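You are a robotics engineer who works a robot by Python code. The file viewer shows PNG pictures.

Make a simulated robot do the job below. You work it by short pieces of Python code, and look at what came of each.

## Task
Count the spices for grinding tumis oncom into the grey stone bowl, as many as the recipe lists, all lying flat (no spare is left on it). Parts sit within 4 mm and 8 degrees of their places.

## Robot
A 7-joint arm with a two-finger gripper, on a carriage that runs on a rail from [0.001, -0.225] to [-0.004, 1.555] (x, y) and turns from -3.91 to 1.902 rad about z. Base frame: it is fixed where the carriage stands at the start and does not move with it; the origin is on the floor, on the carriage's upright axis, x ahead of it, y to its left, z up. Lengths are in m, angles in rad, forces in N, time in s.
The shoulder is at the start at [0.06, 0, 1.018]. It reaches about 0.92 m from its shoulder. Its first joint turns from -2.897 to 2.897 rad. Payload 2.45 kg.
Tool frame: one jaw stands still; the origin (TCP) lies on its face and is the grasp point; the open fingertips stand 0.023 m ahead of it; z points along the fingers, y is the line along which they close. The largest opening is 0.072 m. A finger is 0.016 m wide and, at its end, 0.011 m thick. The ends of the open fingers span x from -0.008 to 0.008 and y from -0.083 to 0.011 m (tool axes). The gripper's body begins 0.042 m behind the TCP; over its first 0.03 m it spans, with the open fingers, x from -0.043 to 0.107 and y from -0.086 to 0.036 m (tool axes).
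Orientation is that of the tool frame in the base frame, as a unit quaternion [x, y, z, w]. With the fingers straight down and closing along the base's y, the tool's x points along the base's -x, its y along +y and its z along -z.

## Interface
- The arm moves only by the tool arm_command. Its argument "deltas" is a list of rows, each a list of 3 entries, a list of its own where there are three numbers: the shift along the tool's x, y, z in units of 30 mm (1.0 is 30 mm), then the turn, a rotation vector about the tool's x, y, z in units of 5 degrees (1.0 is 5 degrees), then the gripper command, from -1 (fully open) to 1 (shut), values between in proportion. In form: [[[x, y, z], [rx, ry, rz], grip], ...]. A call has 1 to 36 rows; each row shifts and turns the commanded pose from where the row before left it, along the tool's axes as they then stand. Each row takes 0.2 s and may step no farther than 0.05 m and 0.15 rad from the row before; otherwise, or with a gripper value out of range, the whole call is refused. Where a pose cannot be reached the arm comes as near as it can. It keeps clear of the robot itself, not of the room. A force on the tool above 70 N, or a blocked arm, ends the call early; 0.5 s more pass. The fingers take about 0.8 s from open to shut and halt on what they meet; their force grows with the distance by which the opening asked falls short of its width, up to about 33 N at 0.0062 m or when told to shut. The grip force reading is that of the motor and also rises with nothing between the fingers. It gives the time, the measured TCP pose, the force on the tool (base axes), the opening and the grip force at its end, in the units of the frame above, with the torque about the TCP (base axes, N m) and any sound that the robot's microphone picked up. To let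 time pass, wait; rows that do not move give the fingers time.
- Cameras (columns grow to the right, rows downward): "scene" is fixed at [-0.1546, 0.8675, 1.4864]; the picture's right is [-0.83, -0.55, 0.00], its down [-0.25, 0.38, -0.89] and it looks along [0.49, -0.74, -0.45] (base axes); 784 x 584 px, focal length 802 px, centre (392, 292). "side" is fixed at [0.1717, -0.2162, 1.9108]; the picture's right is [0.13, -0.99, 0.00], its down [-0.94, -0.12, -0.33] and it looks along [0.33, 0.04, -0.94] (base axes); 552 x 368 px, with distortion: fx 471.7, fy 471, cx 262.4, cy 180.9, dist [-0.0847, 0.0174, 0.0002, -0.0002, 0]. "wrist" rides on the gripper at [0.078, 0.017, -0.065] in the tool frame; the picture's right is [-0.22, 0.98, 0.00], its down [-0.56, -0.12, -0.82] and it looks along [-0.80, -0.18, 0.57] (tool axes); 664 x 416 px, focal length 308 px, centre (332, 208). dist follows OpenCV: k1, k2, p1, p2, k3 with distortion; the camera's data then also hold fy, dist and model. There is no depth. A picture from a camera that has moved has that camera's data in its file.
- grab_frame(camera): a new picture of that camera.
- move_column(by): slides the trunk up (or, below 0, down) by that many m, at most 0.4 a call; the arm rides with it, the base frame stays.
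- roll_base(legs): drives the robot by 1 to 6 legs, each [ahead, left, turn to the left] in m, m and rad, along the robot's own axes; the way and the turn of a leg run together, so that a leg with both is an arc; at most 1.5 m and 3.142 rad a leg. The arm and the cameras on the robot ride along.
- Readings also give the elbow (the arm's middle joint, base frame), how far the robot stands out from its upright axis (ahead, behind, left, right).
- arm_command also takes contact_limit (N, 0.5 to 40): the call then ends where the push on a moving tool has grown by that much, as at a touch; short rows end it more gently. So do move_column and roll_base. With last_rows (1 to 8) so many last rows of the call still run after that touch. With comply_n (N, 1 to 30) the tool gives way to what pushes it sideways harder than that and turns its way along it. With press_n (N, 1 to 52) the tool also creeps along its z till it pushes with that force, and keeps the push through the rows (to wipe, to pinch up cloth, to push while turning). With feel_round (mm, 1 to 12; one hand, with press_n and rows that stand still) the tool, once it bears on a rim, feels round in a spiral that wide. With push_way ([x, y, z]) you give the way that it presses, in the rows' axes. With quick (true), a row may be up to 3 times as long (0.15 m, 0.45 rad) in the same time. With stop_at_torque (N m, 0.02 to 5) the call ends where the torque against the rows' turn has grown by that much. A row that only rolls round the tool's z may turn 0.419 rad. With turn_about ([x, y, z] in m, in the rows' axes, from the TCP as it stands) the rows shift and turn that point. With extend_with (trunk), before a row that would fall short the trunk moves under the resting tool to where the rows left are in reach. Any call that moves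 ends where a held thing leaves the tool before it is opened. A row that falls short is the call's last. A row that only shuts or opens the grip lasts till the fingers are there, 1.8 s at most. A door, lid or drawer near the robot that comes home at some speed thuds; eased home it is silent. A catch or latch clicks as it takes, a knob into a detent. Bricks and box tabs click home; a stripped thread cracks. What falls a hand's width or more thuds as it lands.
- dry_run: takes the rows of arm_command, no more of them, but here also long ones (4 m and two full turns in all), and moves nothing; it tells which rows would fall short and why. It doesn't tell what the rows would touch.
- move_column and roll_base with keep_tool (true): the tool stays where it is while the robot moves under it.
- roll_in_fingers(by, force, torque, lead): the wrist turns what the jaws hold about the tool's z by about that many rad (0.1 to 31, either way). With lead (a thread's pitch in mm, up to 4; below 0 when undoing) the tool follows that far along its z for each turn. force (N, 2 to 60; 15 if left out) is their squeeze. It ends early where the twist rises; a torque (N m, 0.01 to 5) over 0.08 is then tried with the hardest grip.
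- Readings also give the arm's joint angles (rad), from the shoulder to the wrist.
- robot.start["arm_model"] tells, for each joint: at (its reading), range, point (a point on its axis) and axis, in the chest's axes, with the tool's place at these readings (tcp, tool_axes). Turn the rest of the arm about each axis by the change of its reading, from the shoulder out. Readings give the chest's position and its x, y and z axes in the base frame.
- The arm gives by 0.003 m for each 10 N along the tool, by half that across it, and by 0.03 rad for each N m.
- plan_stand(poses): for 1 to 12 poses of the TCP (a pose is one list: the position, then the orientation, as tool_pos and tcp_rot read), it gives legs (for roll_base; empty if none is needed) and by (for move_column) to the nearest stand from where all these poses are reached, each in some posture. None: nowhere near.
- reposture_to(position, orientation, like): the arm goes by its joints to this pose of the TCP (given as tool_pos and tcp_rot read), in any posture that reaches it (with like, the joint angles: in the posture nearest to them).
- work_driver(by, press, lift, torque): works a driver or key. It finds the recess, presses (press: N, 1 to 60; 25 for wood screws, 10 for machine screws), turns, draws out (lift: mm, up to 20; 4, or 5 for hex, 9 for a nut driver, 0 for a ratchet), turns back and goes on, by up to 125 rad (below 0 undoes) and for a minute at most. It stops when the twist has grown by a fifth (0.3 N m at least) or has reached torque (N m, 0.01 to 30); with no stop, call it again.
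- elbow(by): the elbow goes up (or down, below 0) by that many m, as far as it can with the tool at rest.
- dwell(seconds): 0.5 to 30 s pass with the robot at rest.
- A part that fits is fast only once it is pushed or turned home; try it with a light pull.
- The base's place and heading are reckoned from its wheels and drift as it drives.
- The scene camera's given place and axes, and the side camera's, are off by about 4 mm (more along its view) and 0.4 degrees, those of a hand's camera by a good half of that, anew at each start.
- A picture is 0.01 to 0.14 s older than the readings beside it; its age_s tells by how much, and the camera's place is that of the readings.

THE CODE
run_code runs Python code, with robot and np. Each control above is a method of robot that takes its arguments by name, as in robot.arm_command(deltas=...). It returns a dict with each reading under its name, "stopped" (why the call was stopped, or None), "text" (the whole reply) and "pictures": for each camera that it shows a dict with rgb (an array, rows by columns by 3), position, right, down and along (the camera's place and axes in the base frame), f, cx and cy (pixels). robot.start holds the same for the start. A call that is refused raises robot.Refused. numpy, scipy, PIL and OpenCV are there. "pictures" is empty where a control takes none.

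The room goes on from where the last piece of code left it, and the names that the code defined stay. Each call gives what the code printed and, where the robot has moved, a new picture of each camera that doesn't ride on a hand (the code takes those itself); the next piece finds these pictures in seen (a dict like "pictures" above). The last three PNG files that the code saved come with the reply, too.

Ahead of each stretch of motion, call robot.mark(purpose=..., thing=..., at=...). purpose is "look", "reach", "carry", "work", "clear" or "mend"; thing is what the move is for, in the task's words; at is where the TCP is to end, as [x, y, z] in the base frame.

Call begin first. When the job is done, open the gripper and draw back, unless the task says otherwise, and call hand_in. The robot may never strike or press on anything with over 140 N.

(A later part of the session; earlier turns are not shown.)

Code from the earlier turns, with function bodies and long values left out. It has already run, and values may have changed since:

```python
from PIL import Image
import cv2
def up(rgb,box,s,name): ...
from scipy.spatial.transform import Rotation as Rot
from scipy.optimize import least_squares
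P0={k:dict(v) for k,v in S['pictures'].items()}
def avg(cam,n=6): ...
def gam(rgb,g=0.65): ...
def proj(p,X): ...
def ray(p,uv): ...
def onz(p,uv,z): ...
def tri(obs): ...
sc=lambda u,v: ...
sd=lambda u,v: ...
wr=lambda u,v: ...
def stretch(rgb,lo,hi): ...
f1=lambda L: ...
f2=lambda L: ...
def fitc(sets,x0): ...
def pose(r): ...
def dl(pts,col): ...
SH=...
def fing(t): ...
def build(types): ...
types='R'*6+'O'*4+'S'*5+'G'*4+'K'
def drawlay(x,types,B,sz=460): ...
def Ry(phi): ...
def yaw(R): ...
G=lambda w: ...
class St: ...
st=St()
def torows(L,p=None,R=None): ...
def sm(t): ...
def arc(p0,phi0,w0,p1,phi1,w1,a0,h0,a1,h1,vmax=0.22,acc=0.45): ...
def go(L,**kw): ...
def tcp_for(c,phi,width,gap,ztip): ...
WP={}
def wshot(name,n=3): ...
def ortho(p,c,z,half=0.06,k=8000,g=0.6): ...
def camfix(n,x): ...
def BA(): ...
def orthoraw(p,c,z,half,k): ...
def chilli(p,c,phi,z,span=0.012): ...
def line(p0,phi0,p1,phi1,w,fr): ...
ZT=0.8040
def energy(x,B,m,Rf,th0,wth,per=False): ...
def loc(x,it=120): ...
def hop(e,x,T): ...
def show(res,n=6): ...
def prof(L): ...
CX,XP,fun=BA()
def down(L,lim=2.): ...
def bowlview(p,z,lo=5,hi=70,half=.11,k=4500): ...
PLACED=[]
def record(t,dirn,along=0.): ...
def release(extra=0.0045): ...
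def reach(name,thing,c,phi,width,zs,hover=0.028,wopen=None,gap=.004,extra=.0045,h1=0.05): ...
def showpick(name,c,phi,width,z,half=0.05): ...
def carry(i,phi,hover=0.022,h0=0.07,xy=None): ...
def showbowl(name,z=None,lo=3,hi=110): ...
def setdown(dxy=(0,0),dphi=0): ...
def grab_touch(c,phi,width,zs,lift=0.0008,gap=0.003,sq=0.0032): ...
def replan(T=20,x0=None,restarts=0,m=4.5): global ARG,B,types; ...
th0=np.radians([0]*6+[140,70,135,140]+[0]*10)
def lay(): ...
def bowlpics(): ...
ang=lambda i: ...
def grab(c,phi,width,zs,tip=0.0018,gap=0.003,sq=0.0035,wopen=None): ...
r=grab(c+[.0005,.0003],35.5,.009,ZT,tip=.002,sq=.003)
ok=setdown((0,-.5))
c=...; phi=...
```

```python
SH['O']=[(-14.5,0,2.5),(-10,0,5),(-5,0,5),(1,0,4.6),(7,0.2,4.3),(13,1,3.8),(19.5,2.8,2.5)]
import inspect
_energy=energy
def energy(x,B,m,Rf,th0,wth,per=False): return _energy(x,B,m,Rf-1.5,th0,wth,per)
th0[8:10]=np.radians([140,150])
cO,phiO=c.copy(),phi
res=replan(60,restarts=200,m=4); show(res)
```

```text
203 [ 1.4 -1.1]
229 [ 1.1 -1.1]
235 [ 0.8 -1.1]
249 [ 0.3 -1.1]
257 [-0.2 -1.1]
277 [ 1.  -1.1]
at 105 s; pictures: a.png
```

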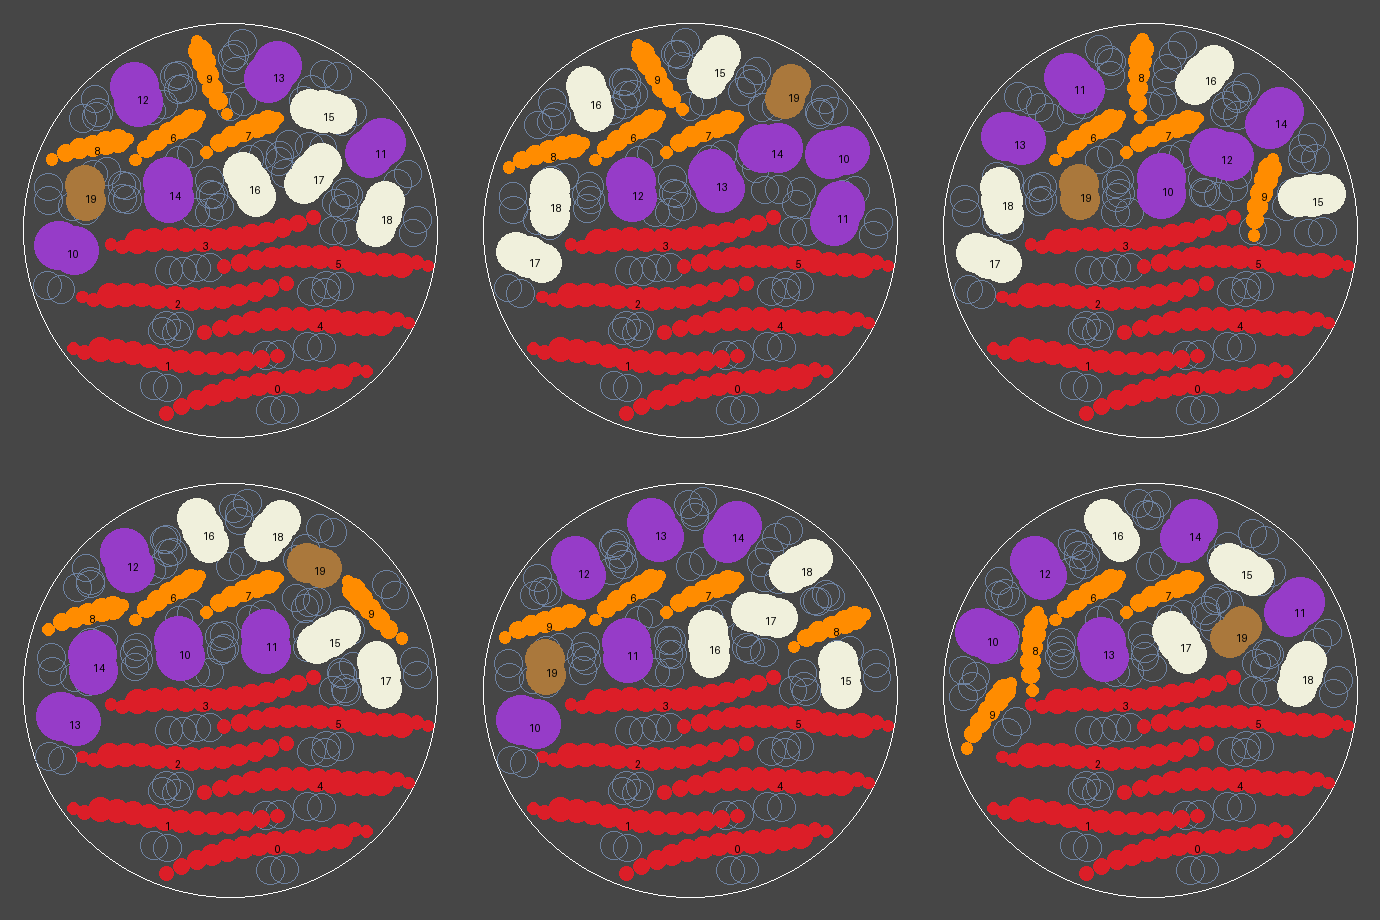

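```python
def energy(x,B,m,Rf,th0,wth,per=False):
    own,isf=B[1],B[2]; al=np.array([{'R':10,'O':-1.,'S':3.5,'G':2.,'K':2.5}[t] for t in types])
    return _energy(x,B,m,Rf+np.where(isf,np.where(own<len(PLACED),20,1),al[own])-1,th0,wth,per)
best=[]
for r_ in res[:3]: best+=replan(12,x0=r_[1],m=4.5)
best+=replan(50,restarts=200,m=4.5)
best.sort(key=lambda t:t[0]); res=best; show(res)
```

```text
63 [1.7 2.4]
64 [1.8 3.1]
67 [2. 3.]
68 [1.7 2.8]
73 [2.1 2.6]
81 [2.1 3.3]
at 105 s; pictures: a.png
```

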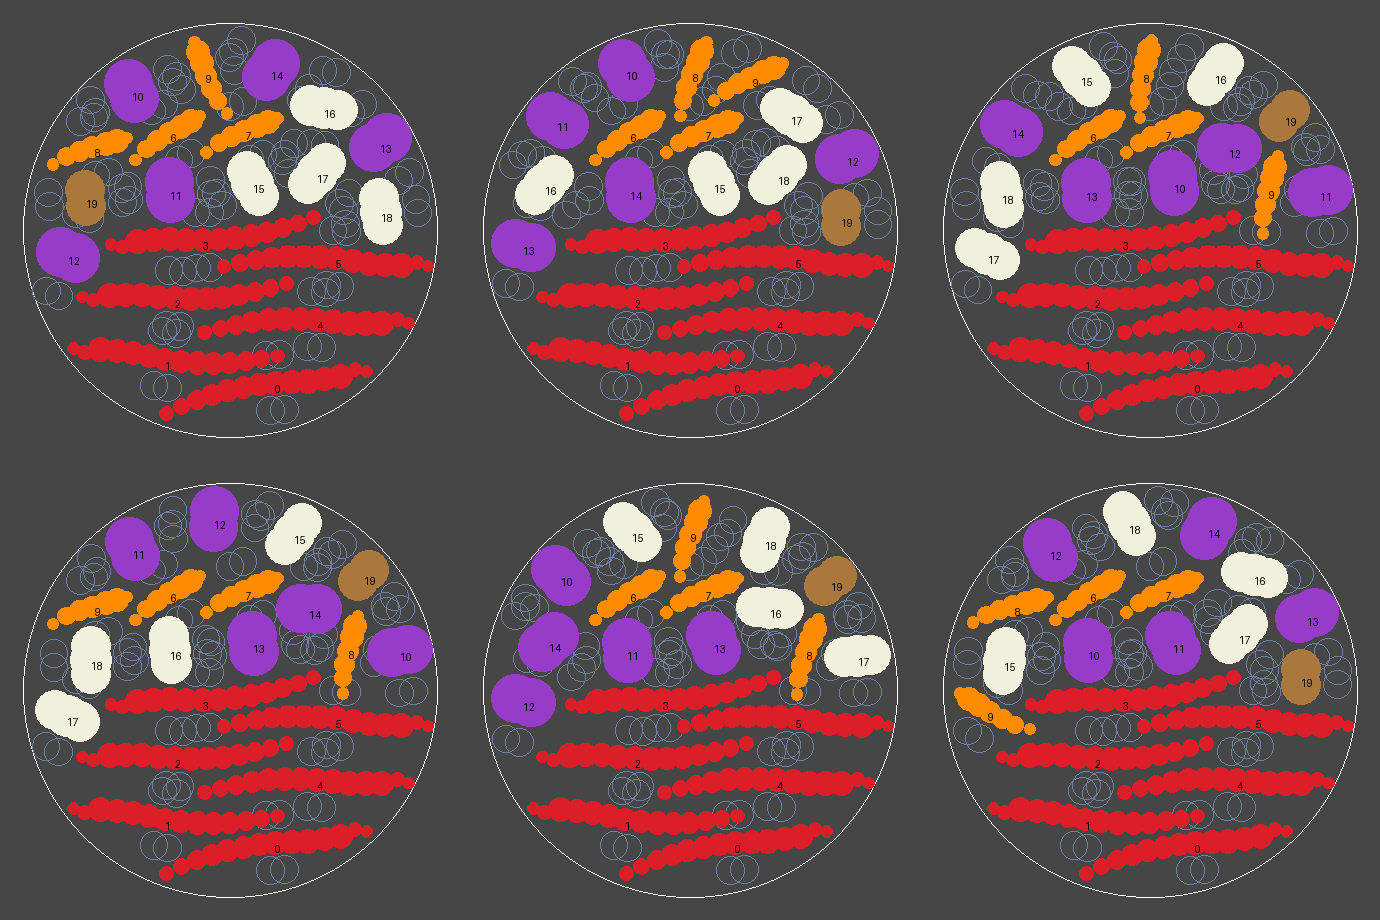

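```python
LAY=res[1][1].copy(); lay()
r=grab(cO,149,.009,ZT,tip=.0016,sq=.003)
if r['grip_force']>8 and r['opening']>.007:
    W=carry(8,ang(8),hover=.024); showbowl('B8')
```

```text
[(8, 'O', 68.5, -1.3, 156), (9, 'O', 66.6, -27.2, 113), (10, 'S', 69.4, 27.6, 212), (11, 'S', 47.5, 57.7, 60), (12, 'S', 32.1, -68.2, 290), (13, 'S', -6.7, 72.5, 75), (14, 'S', 17.4, 25.9, 5), (15, 'G', 20.4, -10.3, 26), (16, 'G', 19.6, 63.3, 137), (17, 'G', 49.9, -44.1, 237), (18, 'G', 24.0, -38.1, 135), (19, 'K', 5.4, -65.7, 359)]
n 9 t 107.2 pos [ 0.3859 -0.4318  0.8284] err mm [ 0.5  1.1 -0.4] rot [ 0.14  0.08 -0.32] open 0.0082 gf 17.2 F [0.9, 0.6, 3.0] stop None
TCP above surface 0.0244 along 0.0
616/820 594/839 554/852 512/861 470/868 429/873 387/877 345/881 303/884 262/886 220/887 180/888 141/888 104/887 75/884 62/879 67/871 69/854 69/845
n 19 t 111.3 pos [0.6555 0.1523 0.8683] err mm [ 0.7 -0.7 -0.6] rot [ 0.05  0.22 -0.39] open 0.0082 gf 17.0 F [0.3, -0.5, -0.8] stop None
at 111 s; pictures: scene, side, c.png, a.png
```

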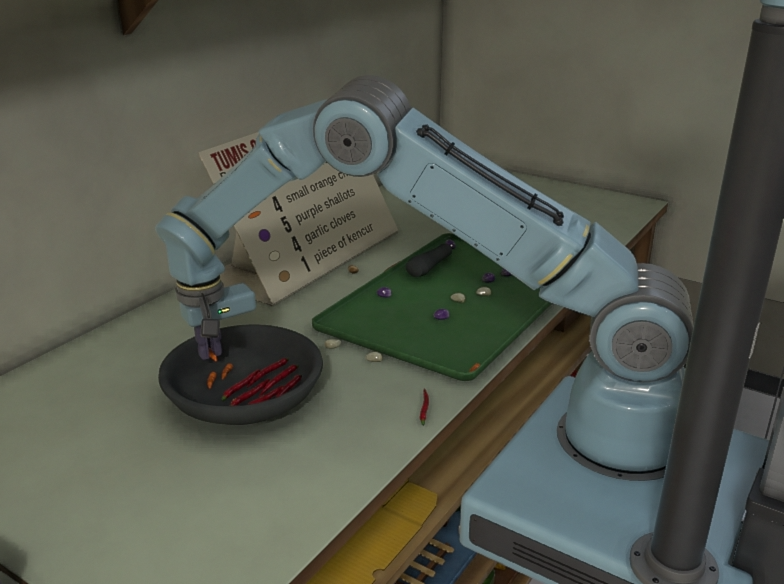

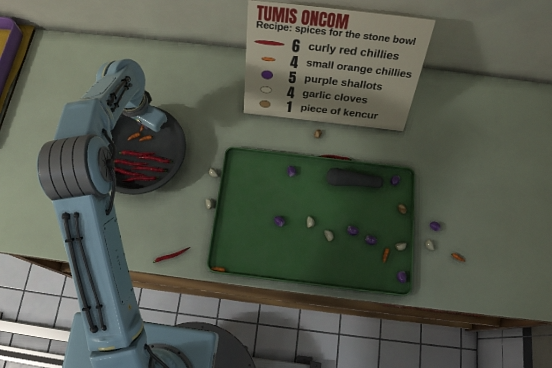

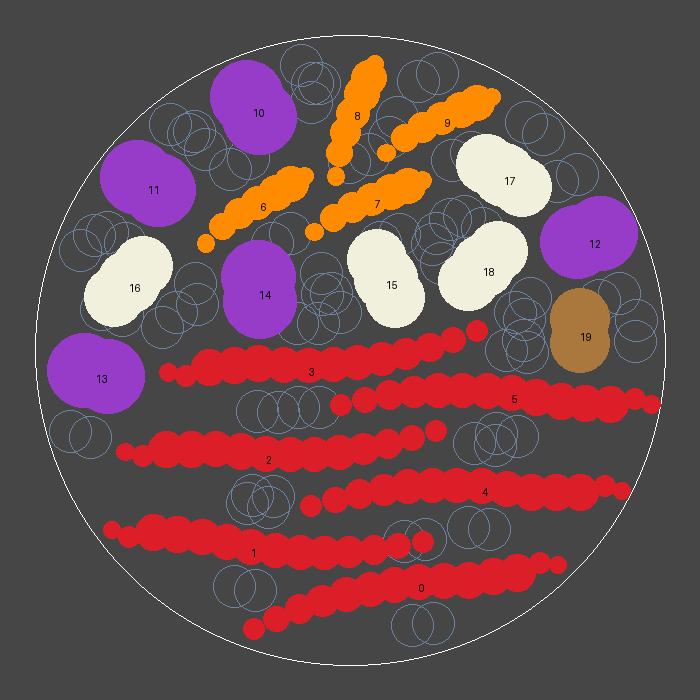

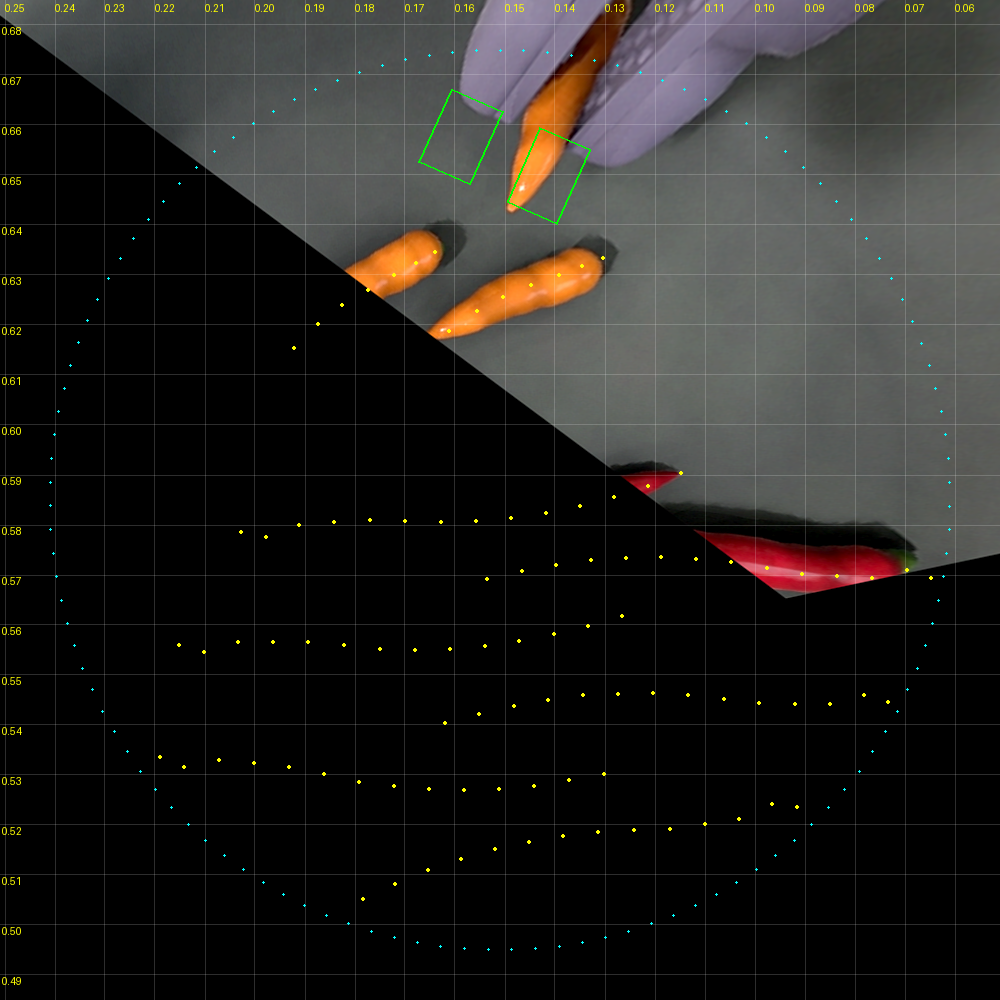

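```python
ok=setdown((0,0))
if ok:
    record('O',1,st.along); wshot('B8d')
    c=np.array([0.4115,-0.4762]); W=reach('O4h','small orange chilli',c,162,.0095,ZT,hover=.03,wopen=.022)
    c,phi,wd=chilli(camfix('O4h',CX),c,162,0.8088,.006); print(c,phi,wd); showpick('O4h',c,phi,wd,.8088); bowlpics()
```

```text
n 12 t 113.5 pos [0.6551 0.1533 0.8458] err mm [ 0.4 -0.4  5.8] rot [ 0.05  0.22 -0.39] open 0.0082 gf 17.1 F [-0.5, 0.7, 0.8] stop stopped in row 8: the force on the tool changed by as much as was asked; the commanded pose now lies on the row's line, as far along as the tool got
touch height vs expected (mm) 0.4 moment [0.01, -0.01, -0.01]
placed 9 O [68.2 -1.7] 156
70/839 66/865 69/873 95/878 130/880 170/882 211/883 253/883 296/883 339/882 382/880 425/878 468/875 512/872 555/867 595/860 625/852 641/842 642/833
n 3 t 114.5 pos [0.6566 0.156  0.8489] err mm [1.  0.4 1.1] rot [-0.06  0.25 -0.5 ] open 0.0137 gf 0.1 F [0.3, 0.8, -0.3] stop None
n 19 t 118.7 pos [ 0.4132 -0.4665  0.8553] err mm [-0.5  2.2 -1.2] rot [ 0.28  0.3  -0.19] open 0.0216 gf 0.1 F [-0.5, -0.8, -0.5] stop None
[ 0.41195855 -0.47478872] 162.9436798595782 0.008650590116768287
at 119 s; pictures: scene, side, a.png, b.png
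```

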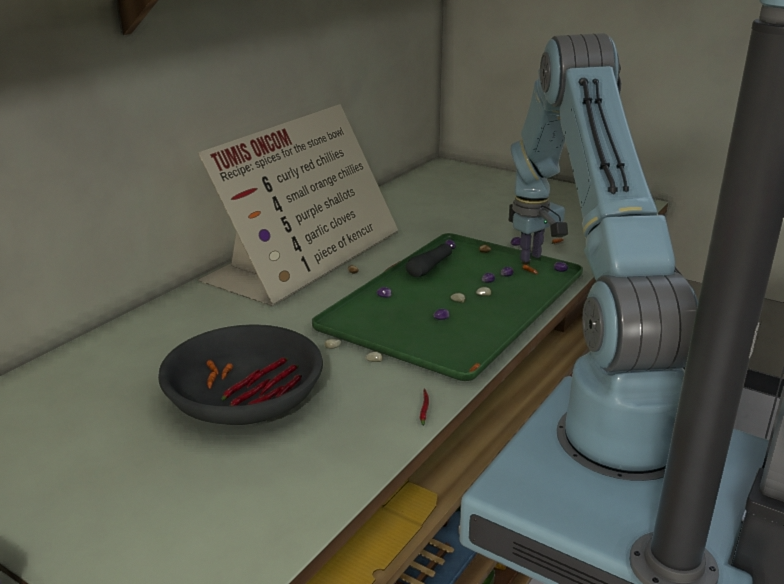

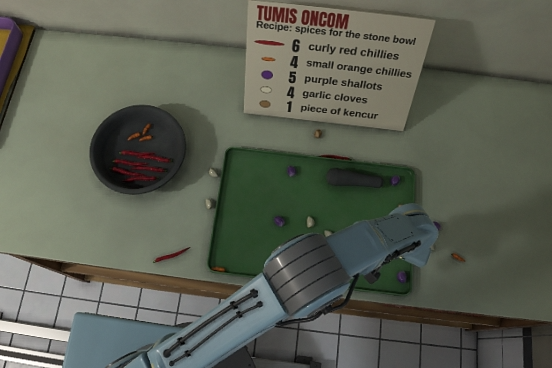

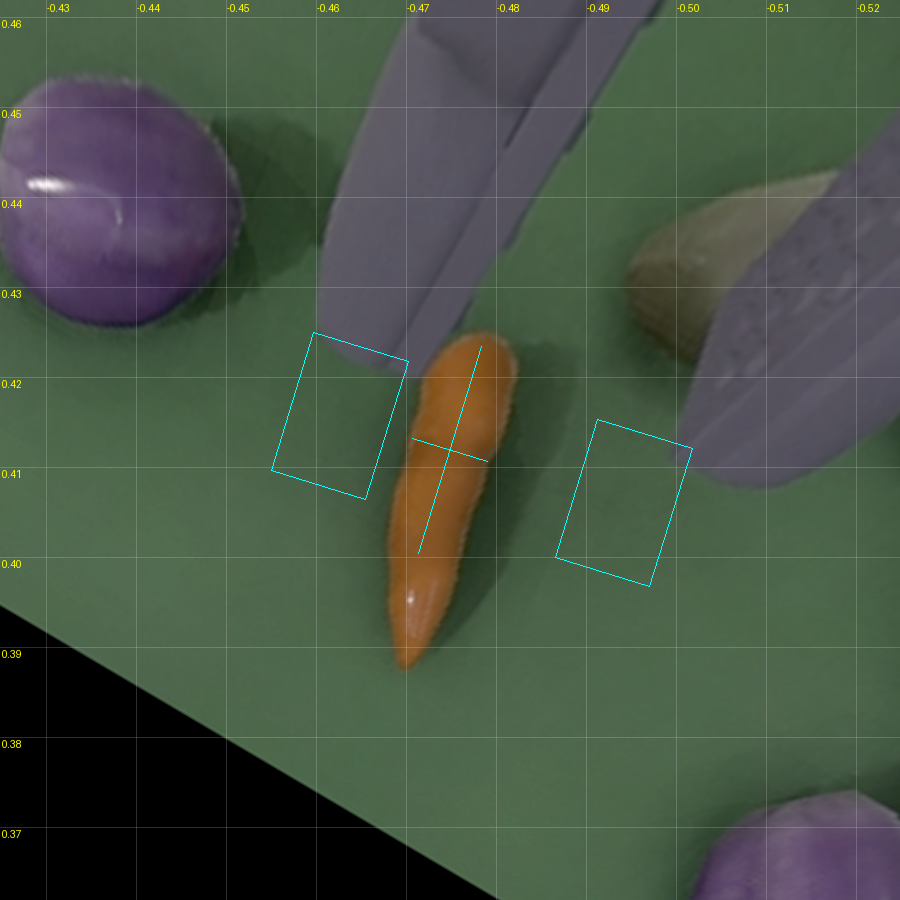

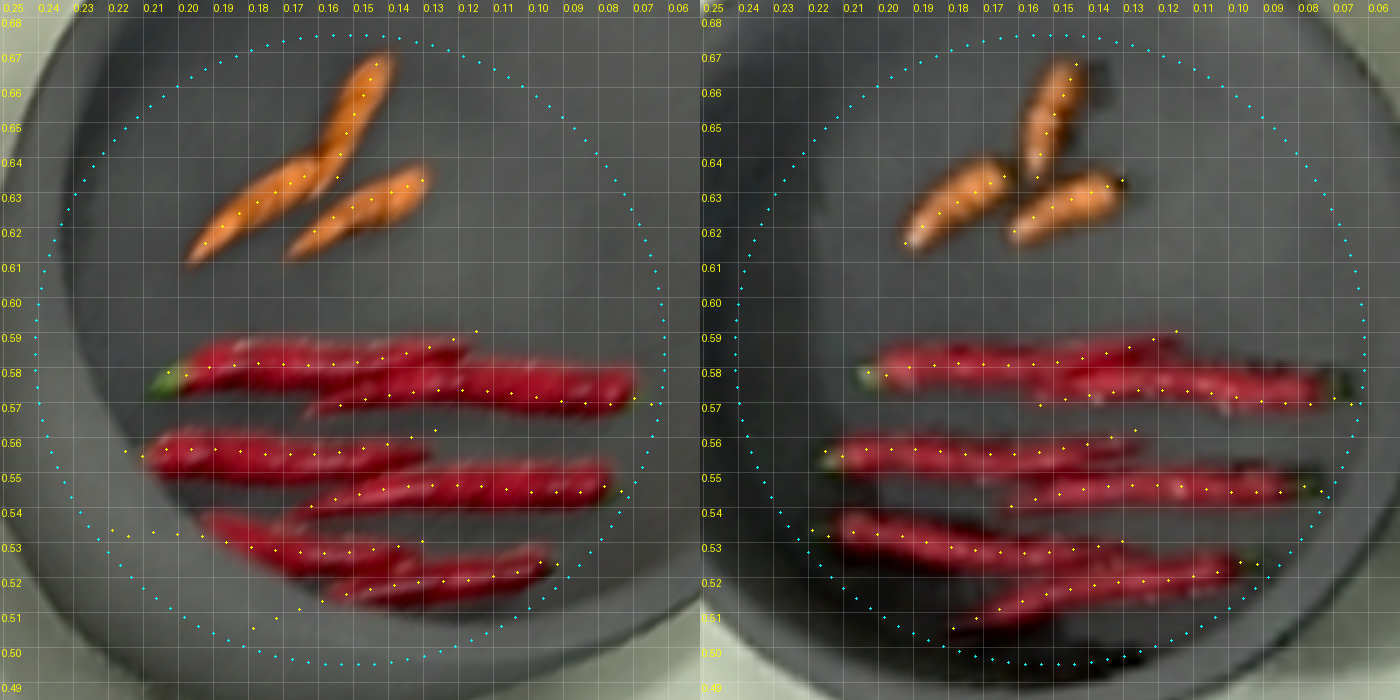

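```python
r=grab(c+[-.0007,.0002],163,.009,ZT,tip=.0016,sq=.003)
if r['grip_force']>8 and r['opening']>.007:
    W=carry(9,ang(9),hover=.03); showbowl('B9'); up(gam(W['rgb'],.5),(0,0,664,300),2,'b.png')
```

```text
n 9 t 121.1 pos [ 0.4132 -0.4709  0.8286] err mm [ 0.8  0.4 -0.6] rot [ 0.    0.   -0.14] open 0.0082 gf 19.6 F [0.4, 1.6, -0.2] stop None
TCP above surface 0.0246 along 0.0008
645/820 623/839 584/853 543/861 502/868 460/873 419/878 377/881 336/884 295/886 255/887 215/888 176/888 139/887 106/885 83/880 75/874 75/860 75/852
n 19 t 125.3 pos [0.6575 0.1246 0.8731] err mm [ 2.   0.5 -2. ] rot [ 0.09  0.35 -0.15] open 0.0082 gf 19.1 F [-0.4, 0.0, -0.3] stop None
at 125 s; pictures: scene, side, a.png, b.png
```

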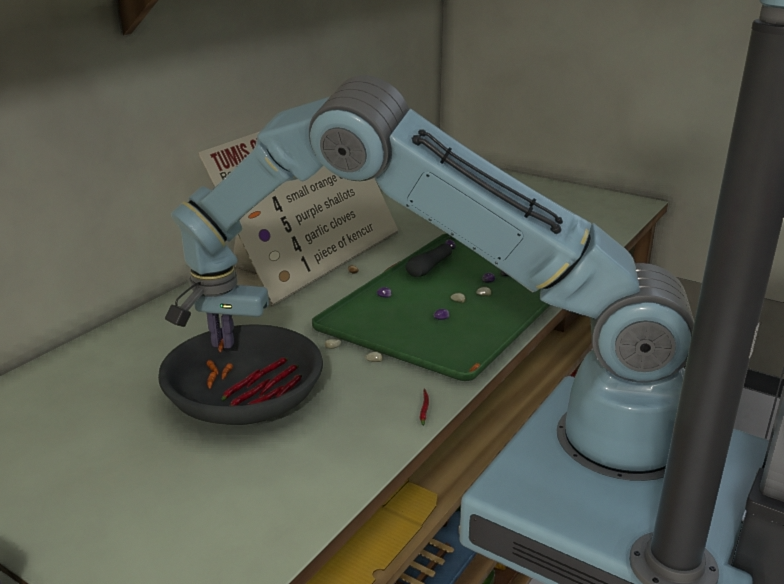

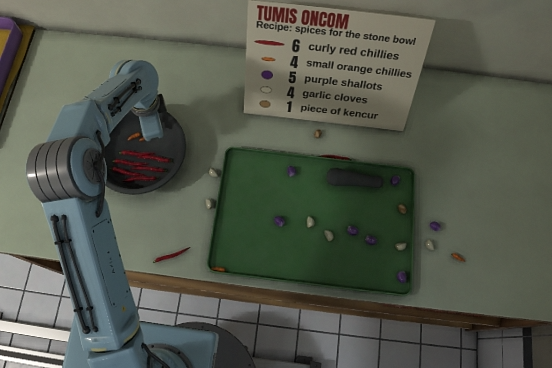

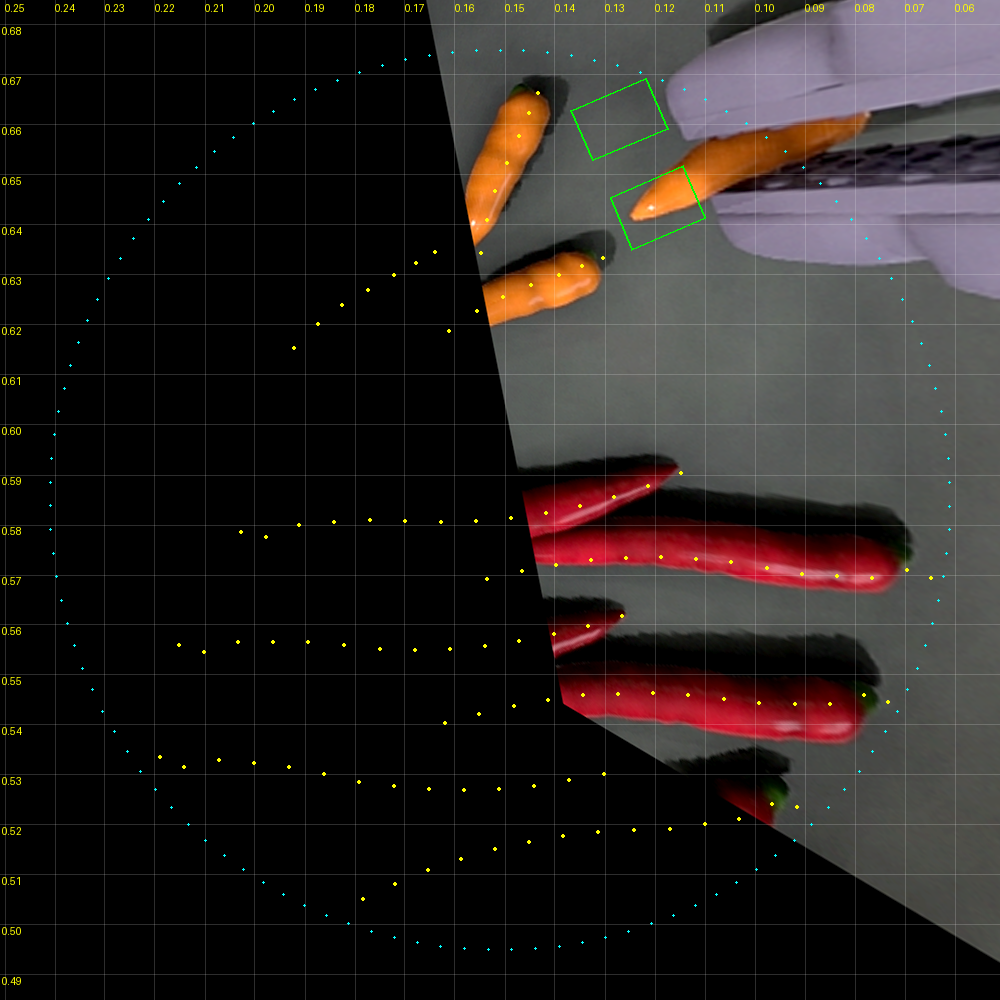

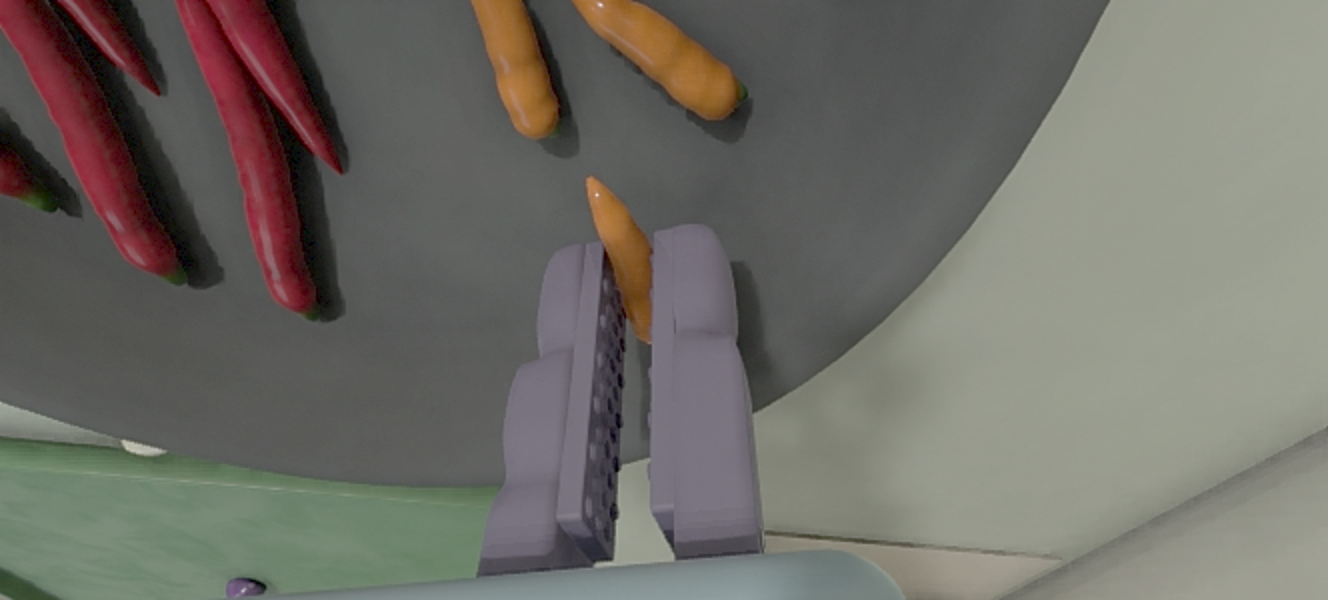

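```python
WP['sideB']=dict(camfix('side',CX),rgb=avg('side',8)['rgb']); WP['sceneB']=dict(camfix('scene',CX),rgb=P0['scene']['rgb'])
def cam(n): return WP[n] if n in('sideB','sceneB') else camfix(n,CX)
def silh(p,X,kind):
    uv=proj(p,X)[0]; d=(X-p['position'])@p['along']; s=4 if d>.25 else 2
    if d<.02: return None
    R_=int(p['f']*.028/d*(1+.6*np.hypot(*(uv-[p['cx'],p['cy']]))/p['f']))+2; u0,v0=int(uv[0])-R_,int(uv[1])-R_; H,W_=p['rgb'].shape[:2]
    if not(0<uv[0]<W_ and 0<uv[1]<H): return None
    im=np.array(Image.fromarray(p['rgb']).crop((u0,v0,u0+2*R_,v0+2*R_)).resize((2*R_*s,2*R_*s),Image.BICUBIC)).astype(float)
    r,g,b=im[...,0],im[...,1],im[...,2]
    if kind=='S': m=(r+b)/2>0.98*g
    else: m=r>0.80*g
    m&=im.sum(2)>10
    m=cv2.morphologyEx(m.astype(np.uint8),cv2.MORPH_OPEN,np.ones((3,3))); n,lb=cv2.connectedComponents(m); k=lb[R_*s,R_*s]
    if k==0: return None
    m=(lb==k).astype(np.uint8)
    if m[0].any() or m[-1].any() or m[:,0].any() or m[:,-1].any(): return None
    ct=max(cv2.findContours(m,cv2.RETR_EXTERNAL,cv2.CHAIN_APPROX_NONE)[0],key=len)[:,0]; ct=ct[np.linspace(0,len(ct)-1,40).astype(int)]
    return (ct+.5)/s+[u0,v0],im.astype(np.uint8),ct
def ellfit(key,names,kind='S',X=None,z=None,out=None):
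    X=XP[key].copy() if X is None else np.array(X); X[2]=z or ZT+.009; D=[];ims=[]
    for n in names:
        p=cam(n); o=silh(p,X,kind)
        if o is None: continue
        D.append((n,p['position'],np.array([ray(p,uv) for uv in o[0]]),np.linalg.norm(X-p['position'])/p['f'])); im=o[1].copy(); im=gam(im)
        for u,v in o[2]: cv2.circle(im,(int(u),int(v)),1,(255,255,0),-1)
        ims.append(cv2.resize(im,(180,180)))
    def res(x):
        c=x[:3]; Rm=Rot.from_euler('z',x[6]).as_matrix(); o=[]
        for k,(n,P,V,px) in enumerate(D):
            sh=np.r_[x[7+2*k:9+2*k],0]
            q=((P+sh-c)@Rm)/x[3:6]; v=(V@Rm)/x[3:6]; v/=np.linalg.norm(v,axis=1)[:,None]
            o.append((np.linalg.norm(np.cross(v,q),axis=1)-1)*.011/(.0003+px*.6)/3); o.append(sh[:2]/(.0012 if px<.0008 else .003))
        o.append([(x[2]-X[2])/.001,(x[3]-.0135)/.002,(x[4]-.0105)/.002,(x[5]-.0095)/.001]); return np.concatenate(o)
    r=min((least_squares(res,np.r_[X,.0135,.0105,.0095,a,np.zeros(2*len(D))],x_scale=np.r_[[.001]*6,.1,[.001]*2*len(D)],loss='soft_l1') for a in(0,1,2)),key=lambda r:r.cost); x=r.x
    if x[4]>x[3]: x[3],x[4]=x[4],x[3]; x[6]+=np.pi/2
    print(key,[d[0] for d in D],'c',x[:3].round(4),'size',(x[3:6]*2000).round(1),'dir',round(np.degrees(x[6])%180),'cost',round(r.cost,1))
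    if out is not None: out.append(ims)
    return x[:2]-x[-2:],np.degrees(x[6])%180,2*x[4]
out=[]; EST={}
for k in('S1','S2','S3','S4','S6'): EST[k]=ellfit(k,['sideB','sceneB','0','R5h','R4h','R3h','O1h','O2h','O3h','O4h'],out=out)
def sheet(out,name='b.png'):
    im=Image.new('RGB',(180*max(map(len,out)),180*len(out)))
    for i,row in enumerate(out):
        for j,a in enumerate(row): im.paste(Image.fromarray(a),(180*j,180*i))
    im.save(name)
sheet(out)
```

```text
S1 ['sideB', 'sceneB', '0', 'R4h', 'R3h', 'O1h'] c [ 0.5896 -0.2303  0.8095] size [26.3 21.  17.8] dir 16 cost 21.7
S2 ['sideB', 'sceneB', '0', 'R5h', 'R4h', 'O1h'] c [ 0.4572 -0.2149  0.8102] size [26.8 20.7 18.8] dir 48 cost 9.2
S3 ['sideB', 'sceneB', 'R5h', 'O3h', 'O4h'] c [ 0.4547 -0.3927  0.8116] size [26.9 21.3 17.8] dir 72 cost 5.8
S4 ['sideB', 'sceneB', '0', 'R5h', 'O2h', 'O4h'] c [ 0.4372 -0.4371  0.8117] size [25.9 19.4 18.6] dir 79 cost 41.4
S6 ['sideB', 'sceneB', '0', 'O1h', 'O2h', 'O3h', 'O4h'] c [ 0.3601 -0.5133  0.8114] size [26.2 22.5 17.7] dir 9 cost 21.1
at 125 s; pictures: b.png
```

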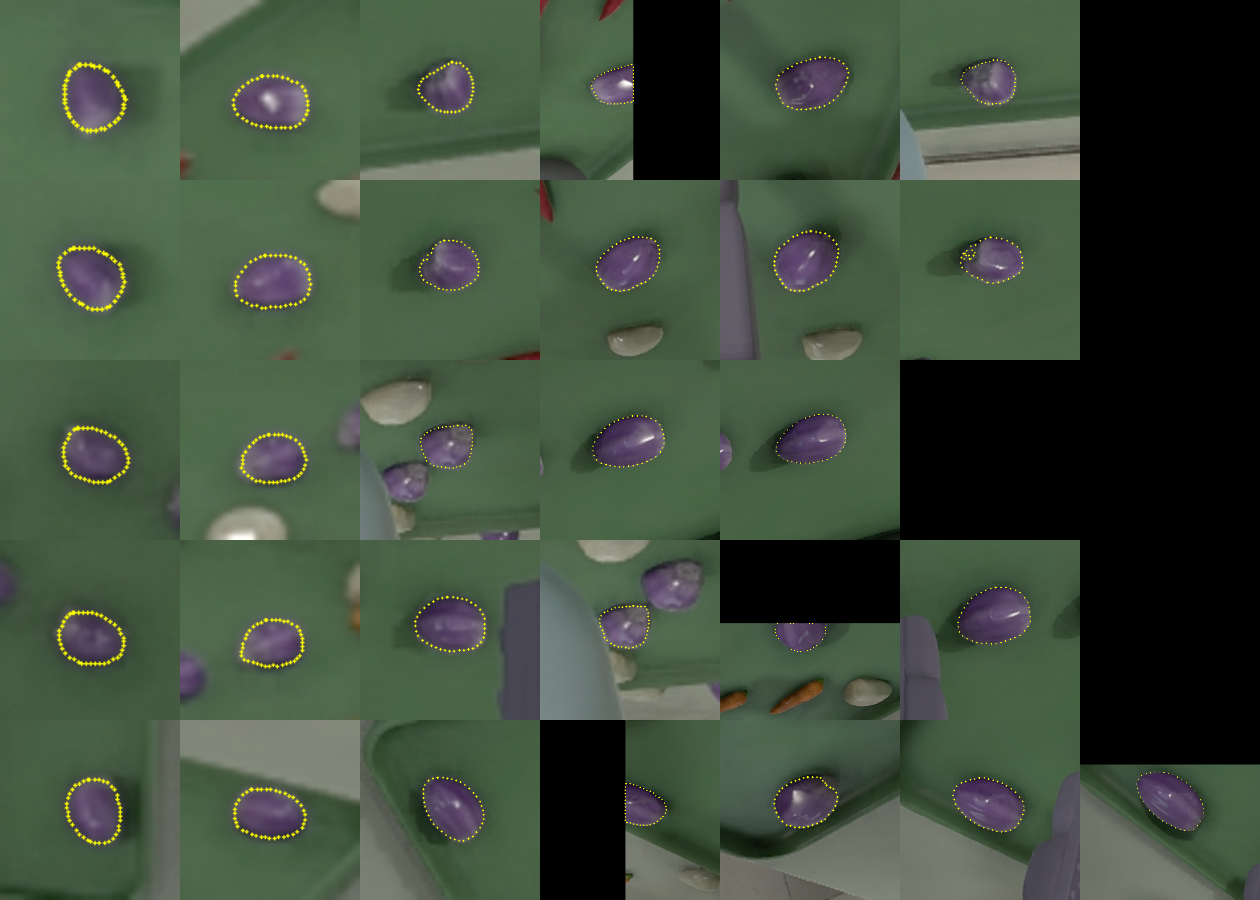

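```python
LAY[10:15]=LAY[[14,10,11,13,12]]
SH['S']=[(-3,0,10.3),(3,0,10.3)]
ok=setdown((-.5,-.5))
if ok:
    record('O',1,st.along); wshot('B9d')
    W=reach('S1h','purple shallot',EST['S1'][0],196,.021,ZT,hover=.04)
    out=[]; c,d_,wd=ellfit('S1',['sideB','sceneB','0','R3h','O1h','S1h'],out=out,z=ZT+.008); print(c); showpick('S1h',c,d_+180,.021,ZT+.008); bowlpics()
```

```text
n 12 t 127.9 pos [0.6555 0.1226 0.8462] err mm [ 1.3 -1.1  6. ] rot [ 0.09  0.35 -0.15] open 0.0082 gf 19.8 F [0.2, 0.6, 1.4] stop stopped in row 10: the force on the tool changed by as much as was asked; the commanded pose now lies on the row's line, as far along as the tool got
touch height vs expected (mm) 0.6 moment [0.0, -0.01, 0.02]
placed 10 O [ 66.1 -29.5] 113
75/840 78/867 98/879 122/884 143/886 163/887 182/887 201/887 221/887 241/886 264/884 290/881 325/875 353/865 367/852 368/843
n 3 t 129.2 pos [0.6574 0.126  0.8479] err mm [ 1.3  1.5 -0.3] rot [ 0.09  0.35 -0.15] open 0.0133 gf 0.1 F [-0.9, -0.6, 0.0] stop None
n 16 t 132.8 pos [ 0.5852 -0.2171  0.8662] err mm [ 0.7  0.2 -0.3] rot [-0.05  0.34 -0.37] open 0.0359 gf 0.0 F [0.8, 0.5, 0.1] stop None
S1 ['sideB', 'sceneB', '0', 'R3h', 'O1h', 'S1h'] c [ 0.5899 -0.2308  0.8097] size [27.  21.4 17.8] dir 18 cost 8.9
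[ 0.58893601 -0.23155998]
at 133 s; pictures: scene, side, a.png, b.png
```

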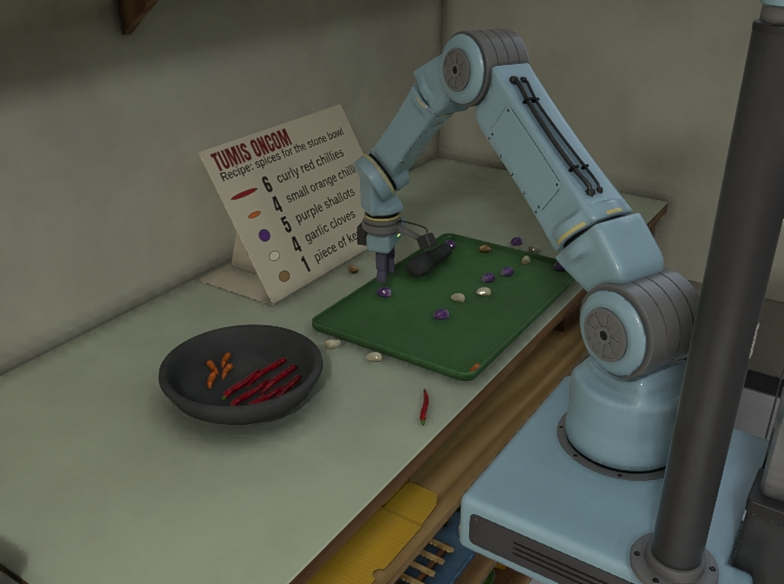

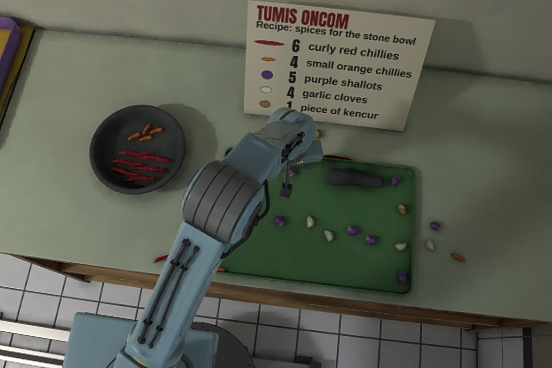

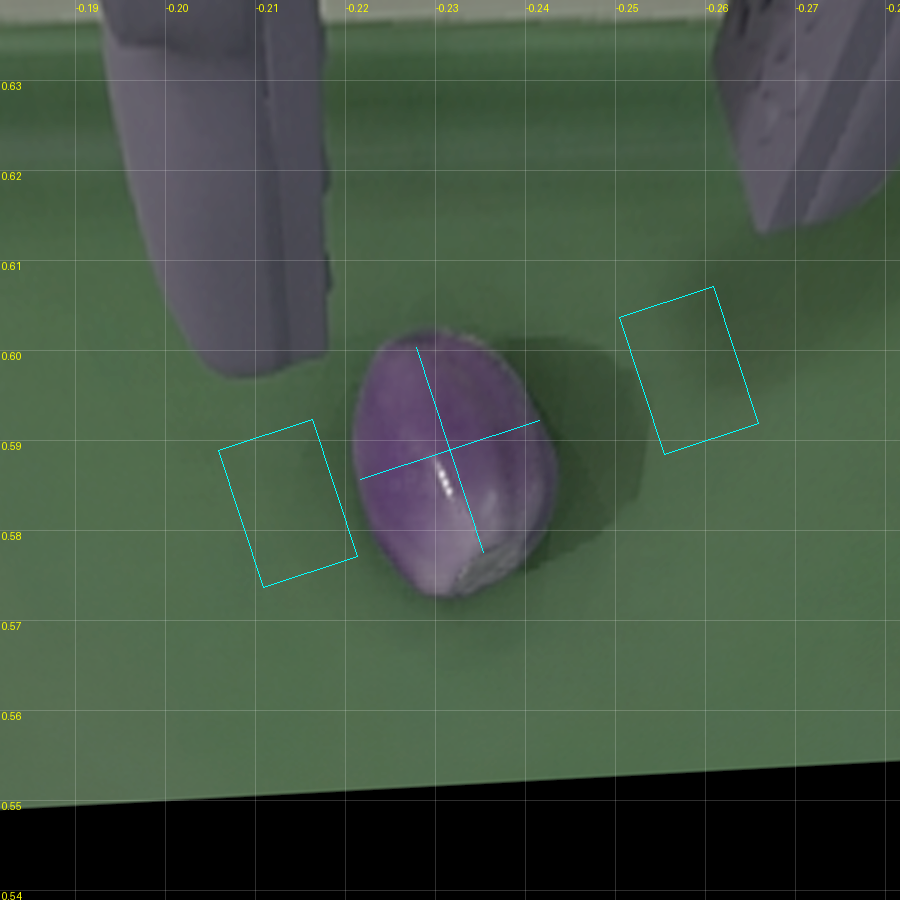

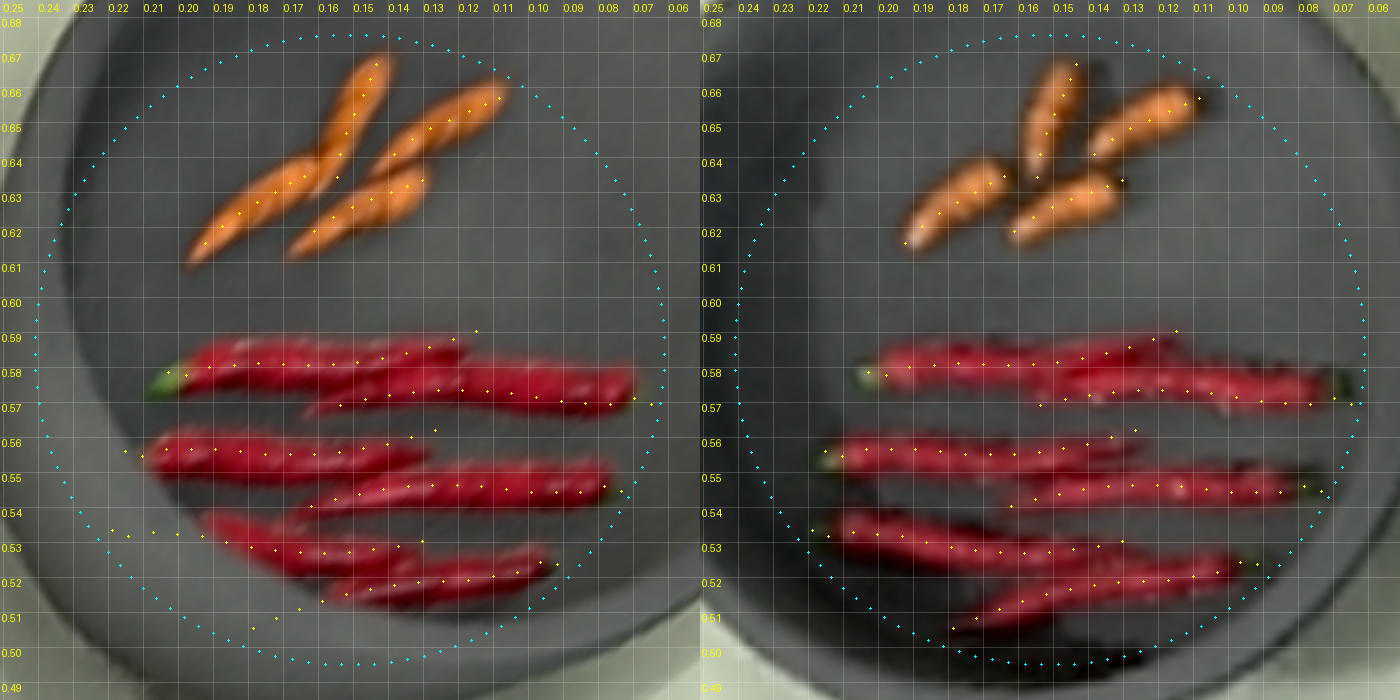

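```python
PLACED[5][1]+=2; PLACED[8][2]+=1.5
r=grab(np.array([.5882,-.232]),195,.021,ZT,tip=.003,sq=.0038)
if r['grip_force']>8 and r['opening']>.015:
    W=carry(10,185,hover=.028); showbowl('B10'); up(gam(W['rgb'],.5),(130,0,530,300),3,'b.png')
```

```text
n 9 t 135.0 pos [ 0.585  -0.2219  0.8295] err mm [ 0.5  0.  -0.7] rot [-0.04  0.34 -0.3 ] open 0.0209 gf 20.5 F [-0.3, 0.6, 0.3] stop None
TCP above surface 0.0255 along -0.0005
372/820 355/843 318/859 278/869 238/877 197/882 156/886 115/888 74/889 35/887 14/883 33/874 39/859 39/851
n 14 t 138.3 pos [0.6032 0.1903 0.8724] err mm [ 2.8  3.5 -1.6] rot [ 0.01 -0.23 -0.3 ] open 0.0209 gf 20.5 F [-0.2, -0.5, -0.3] stop None
at 138 s; pictures: scene, side, a.png, b.png
```

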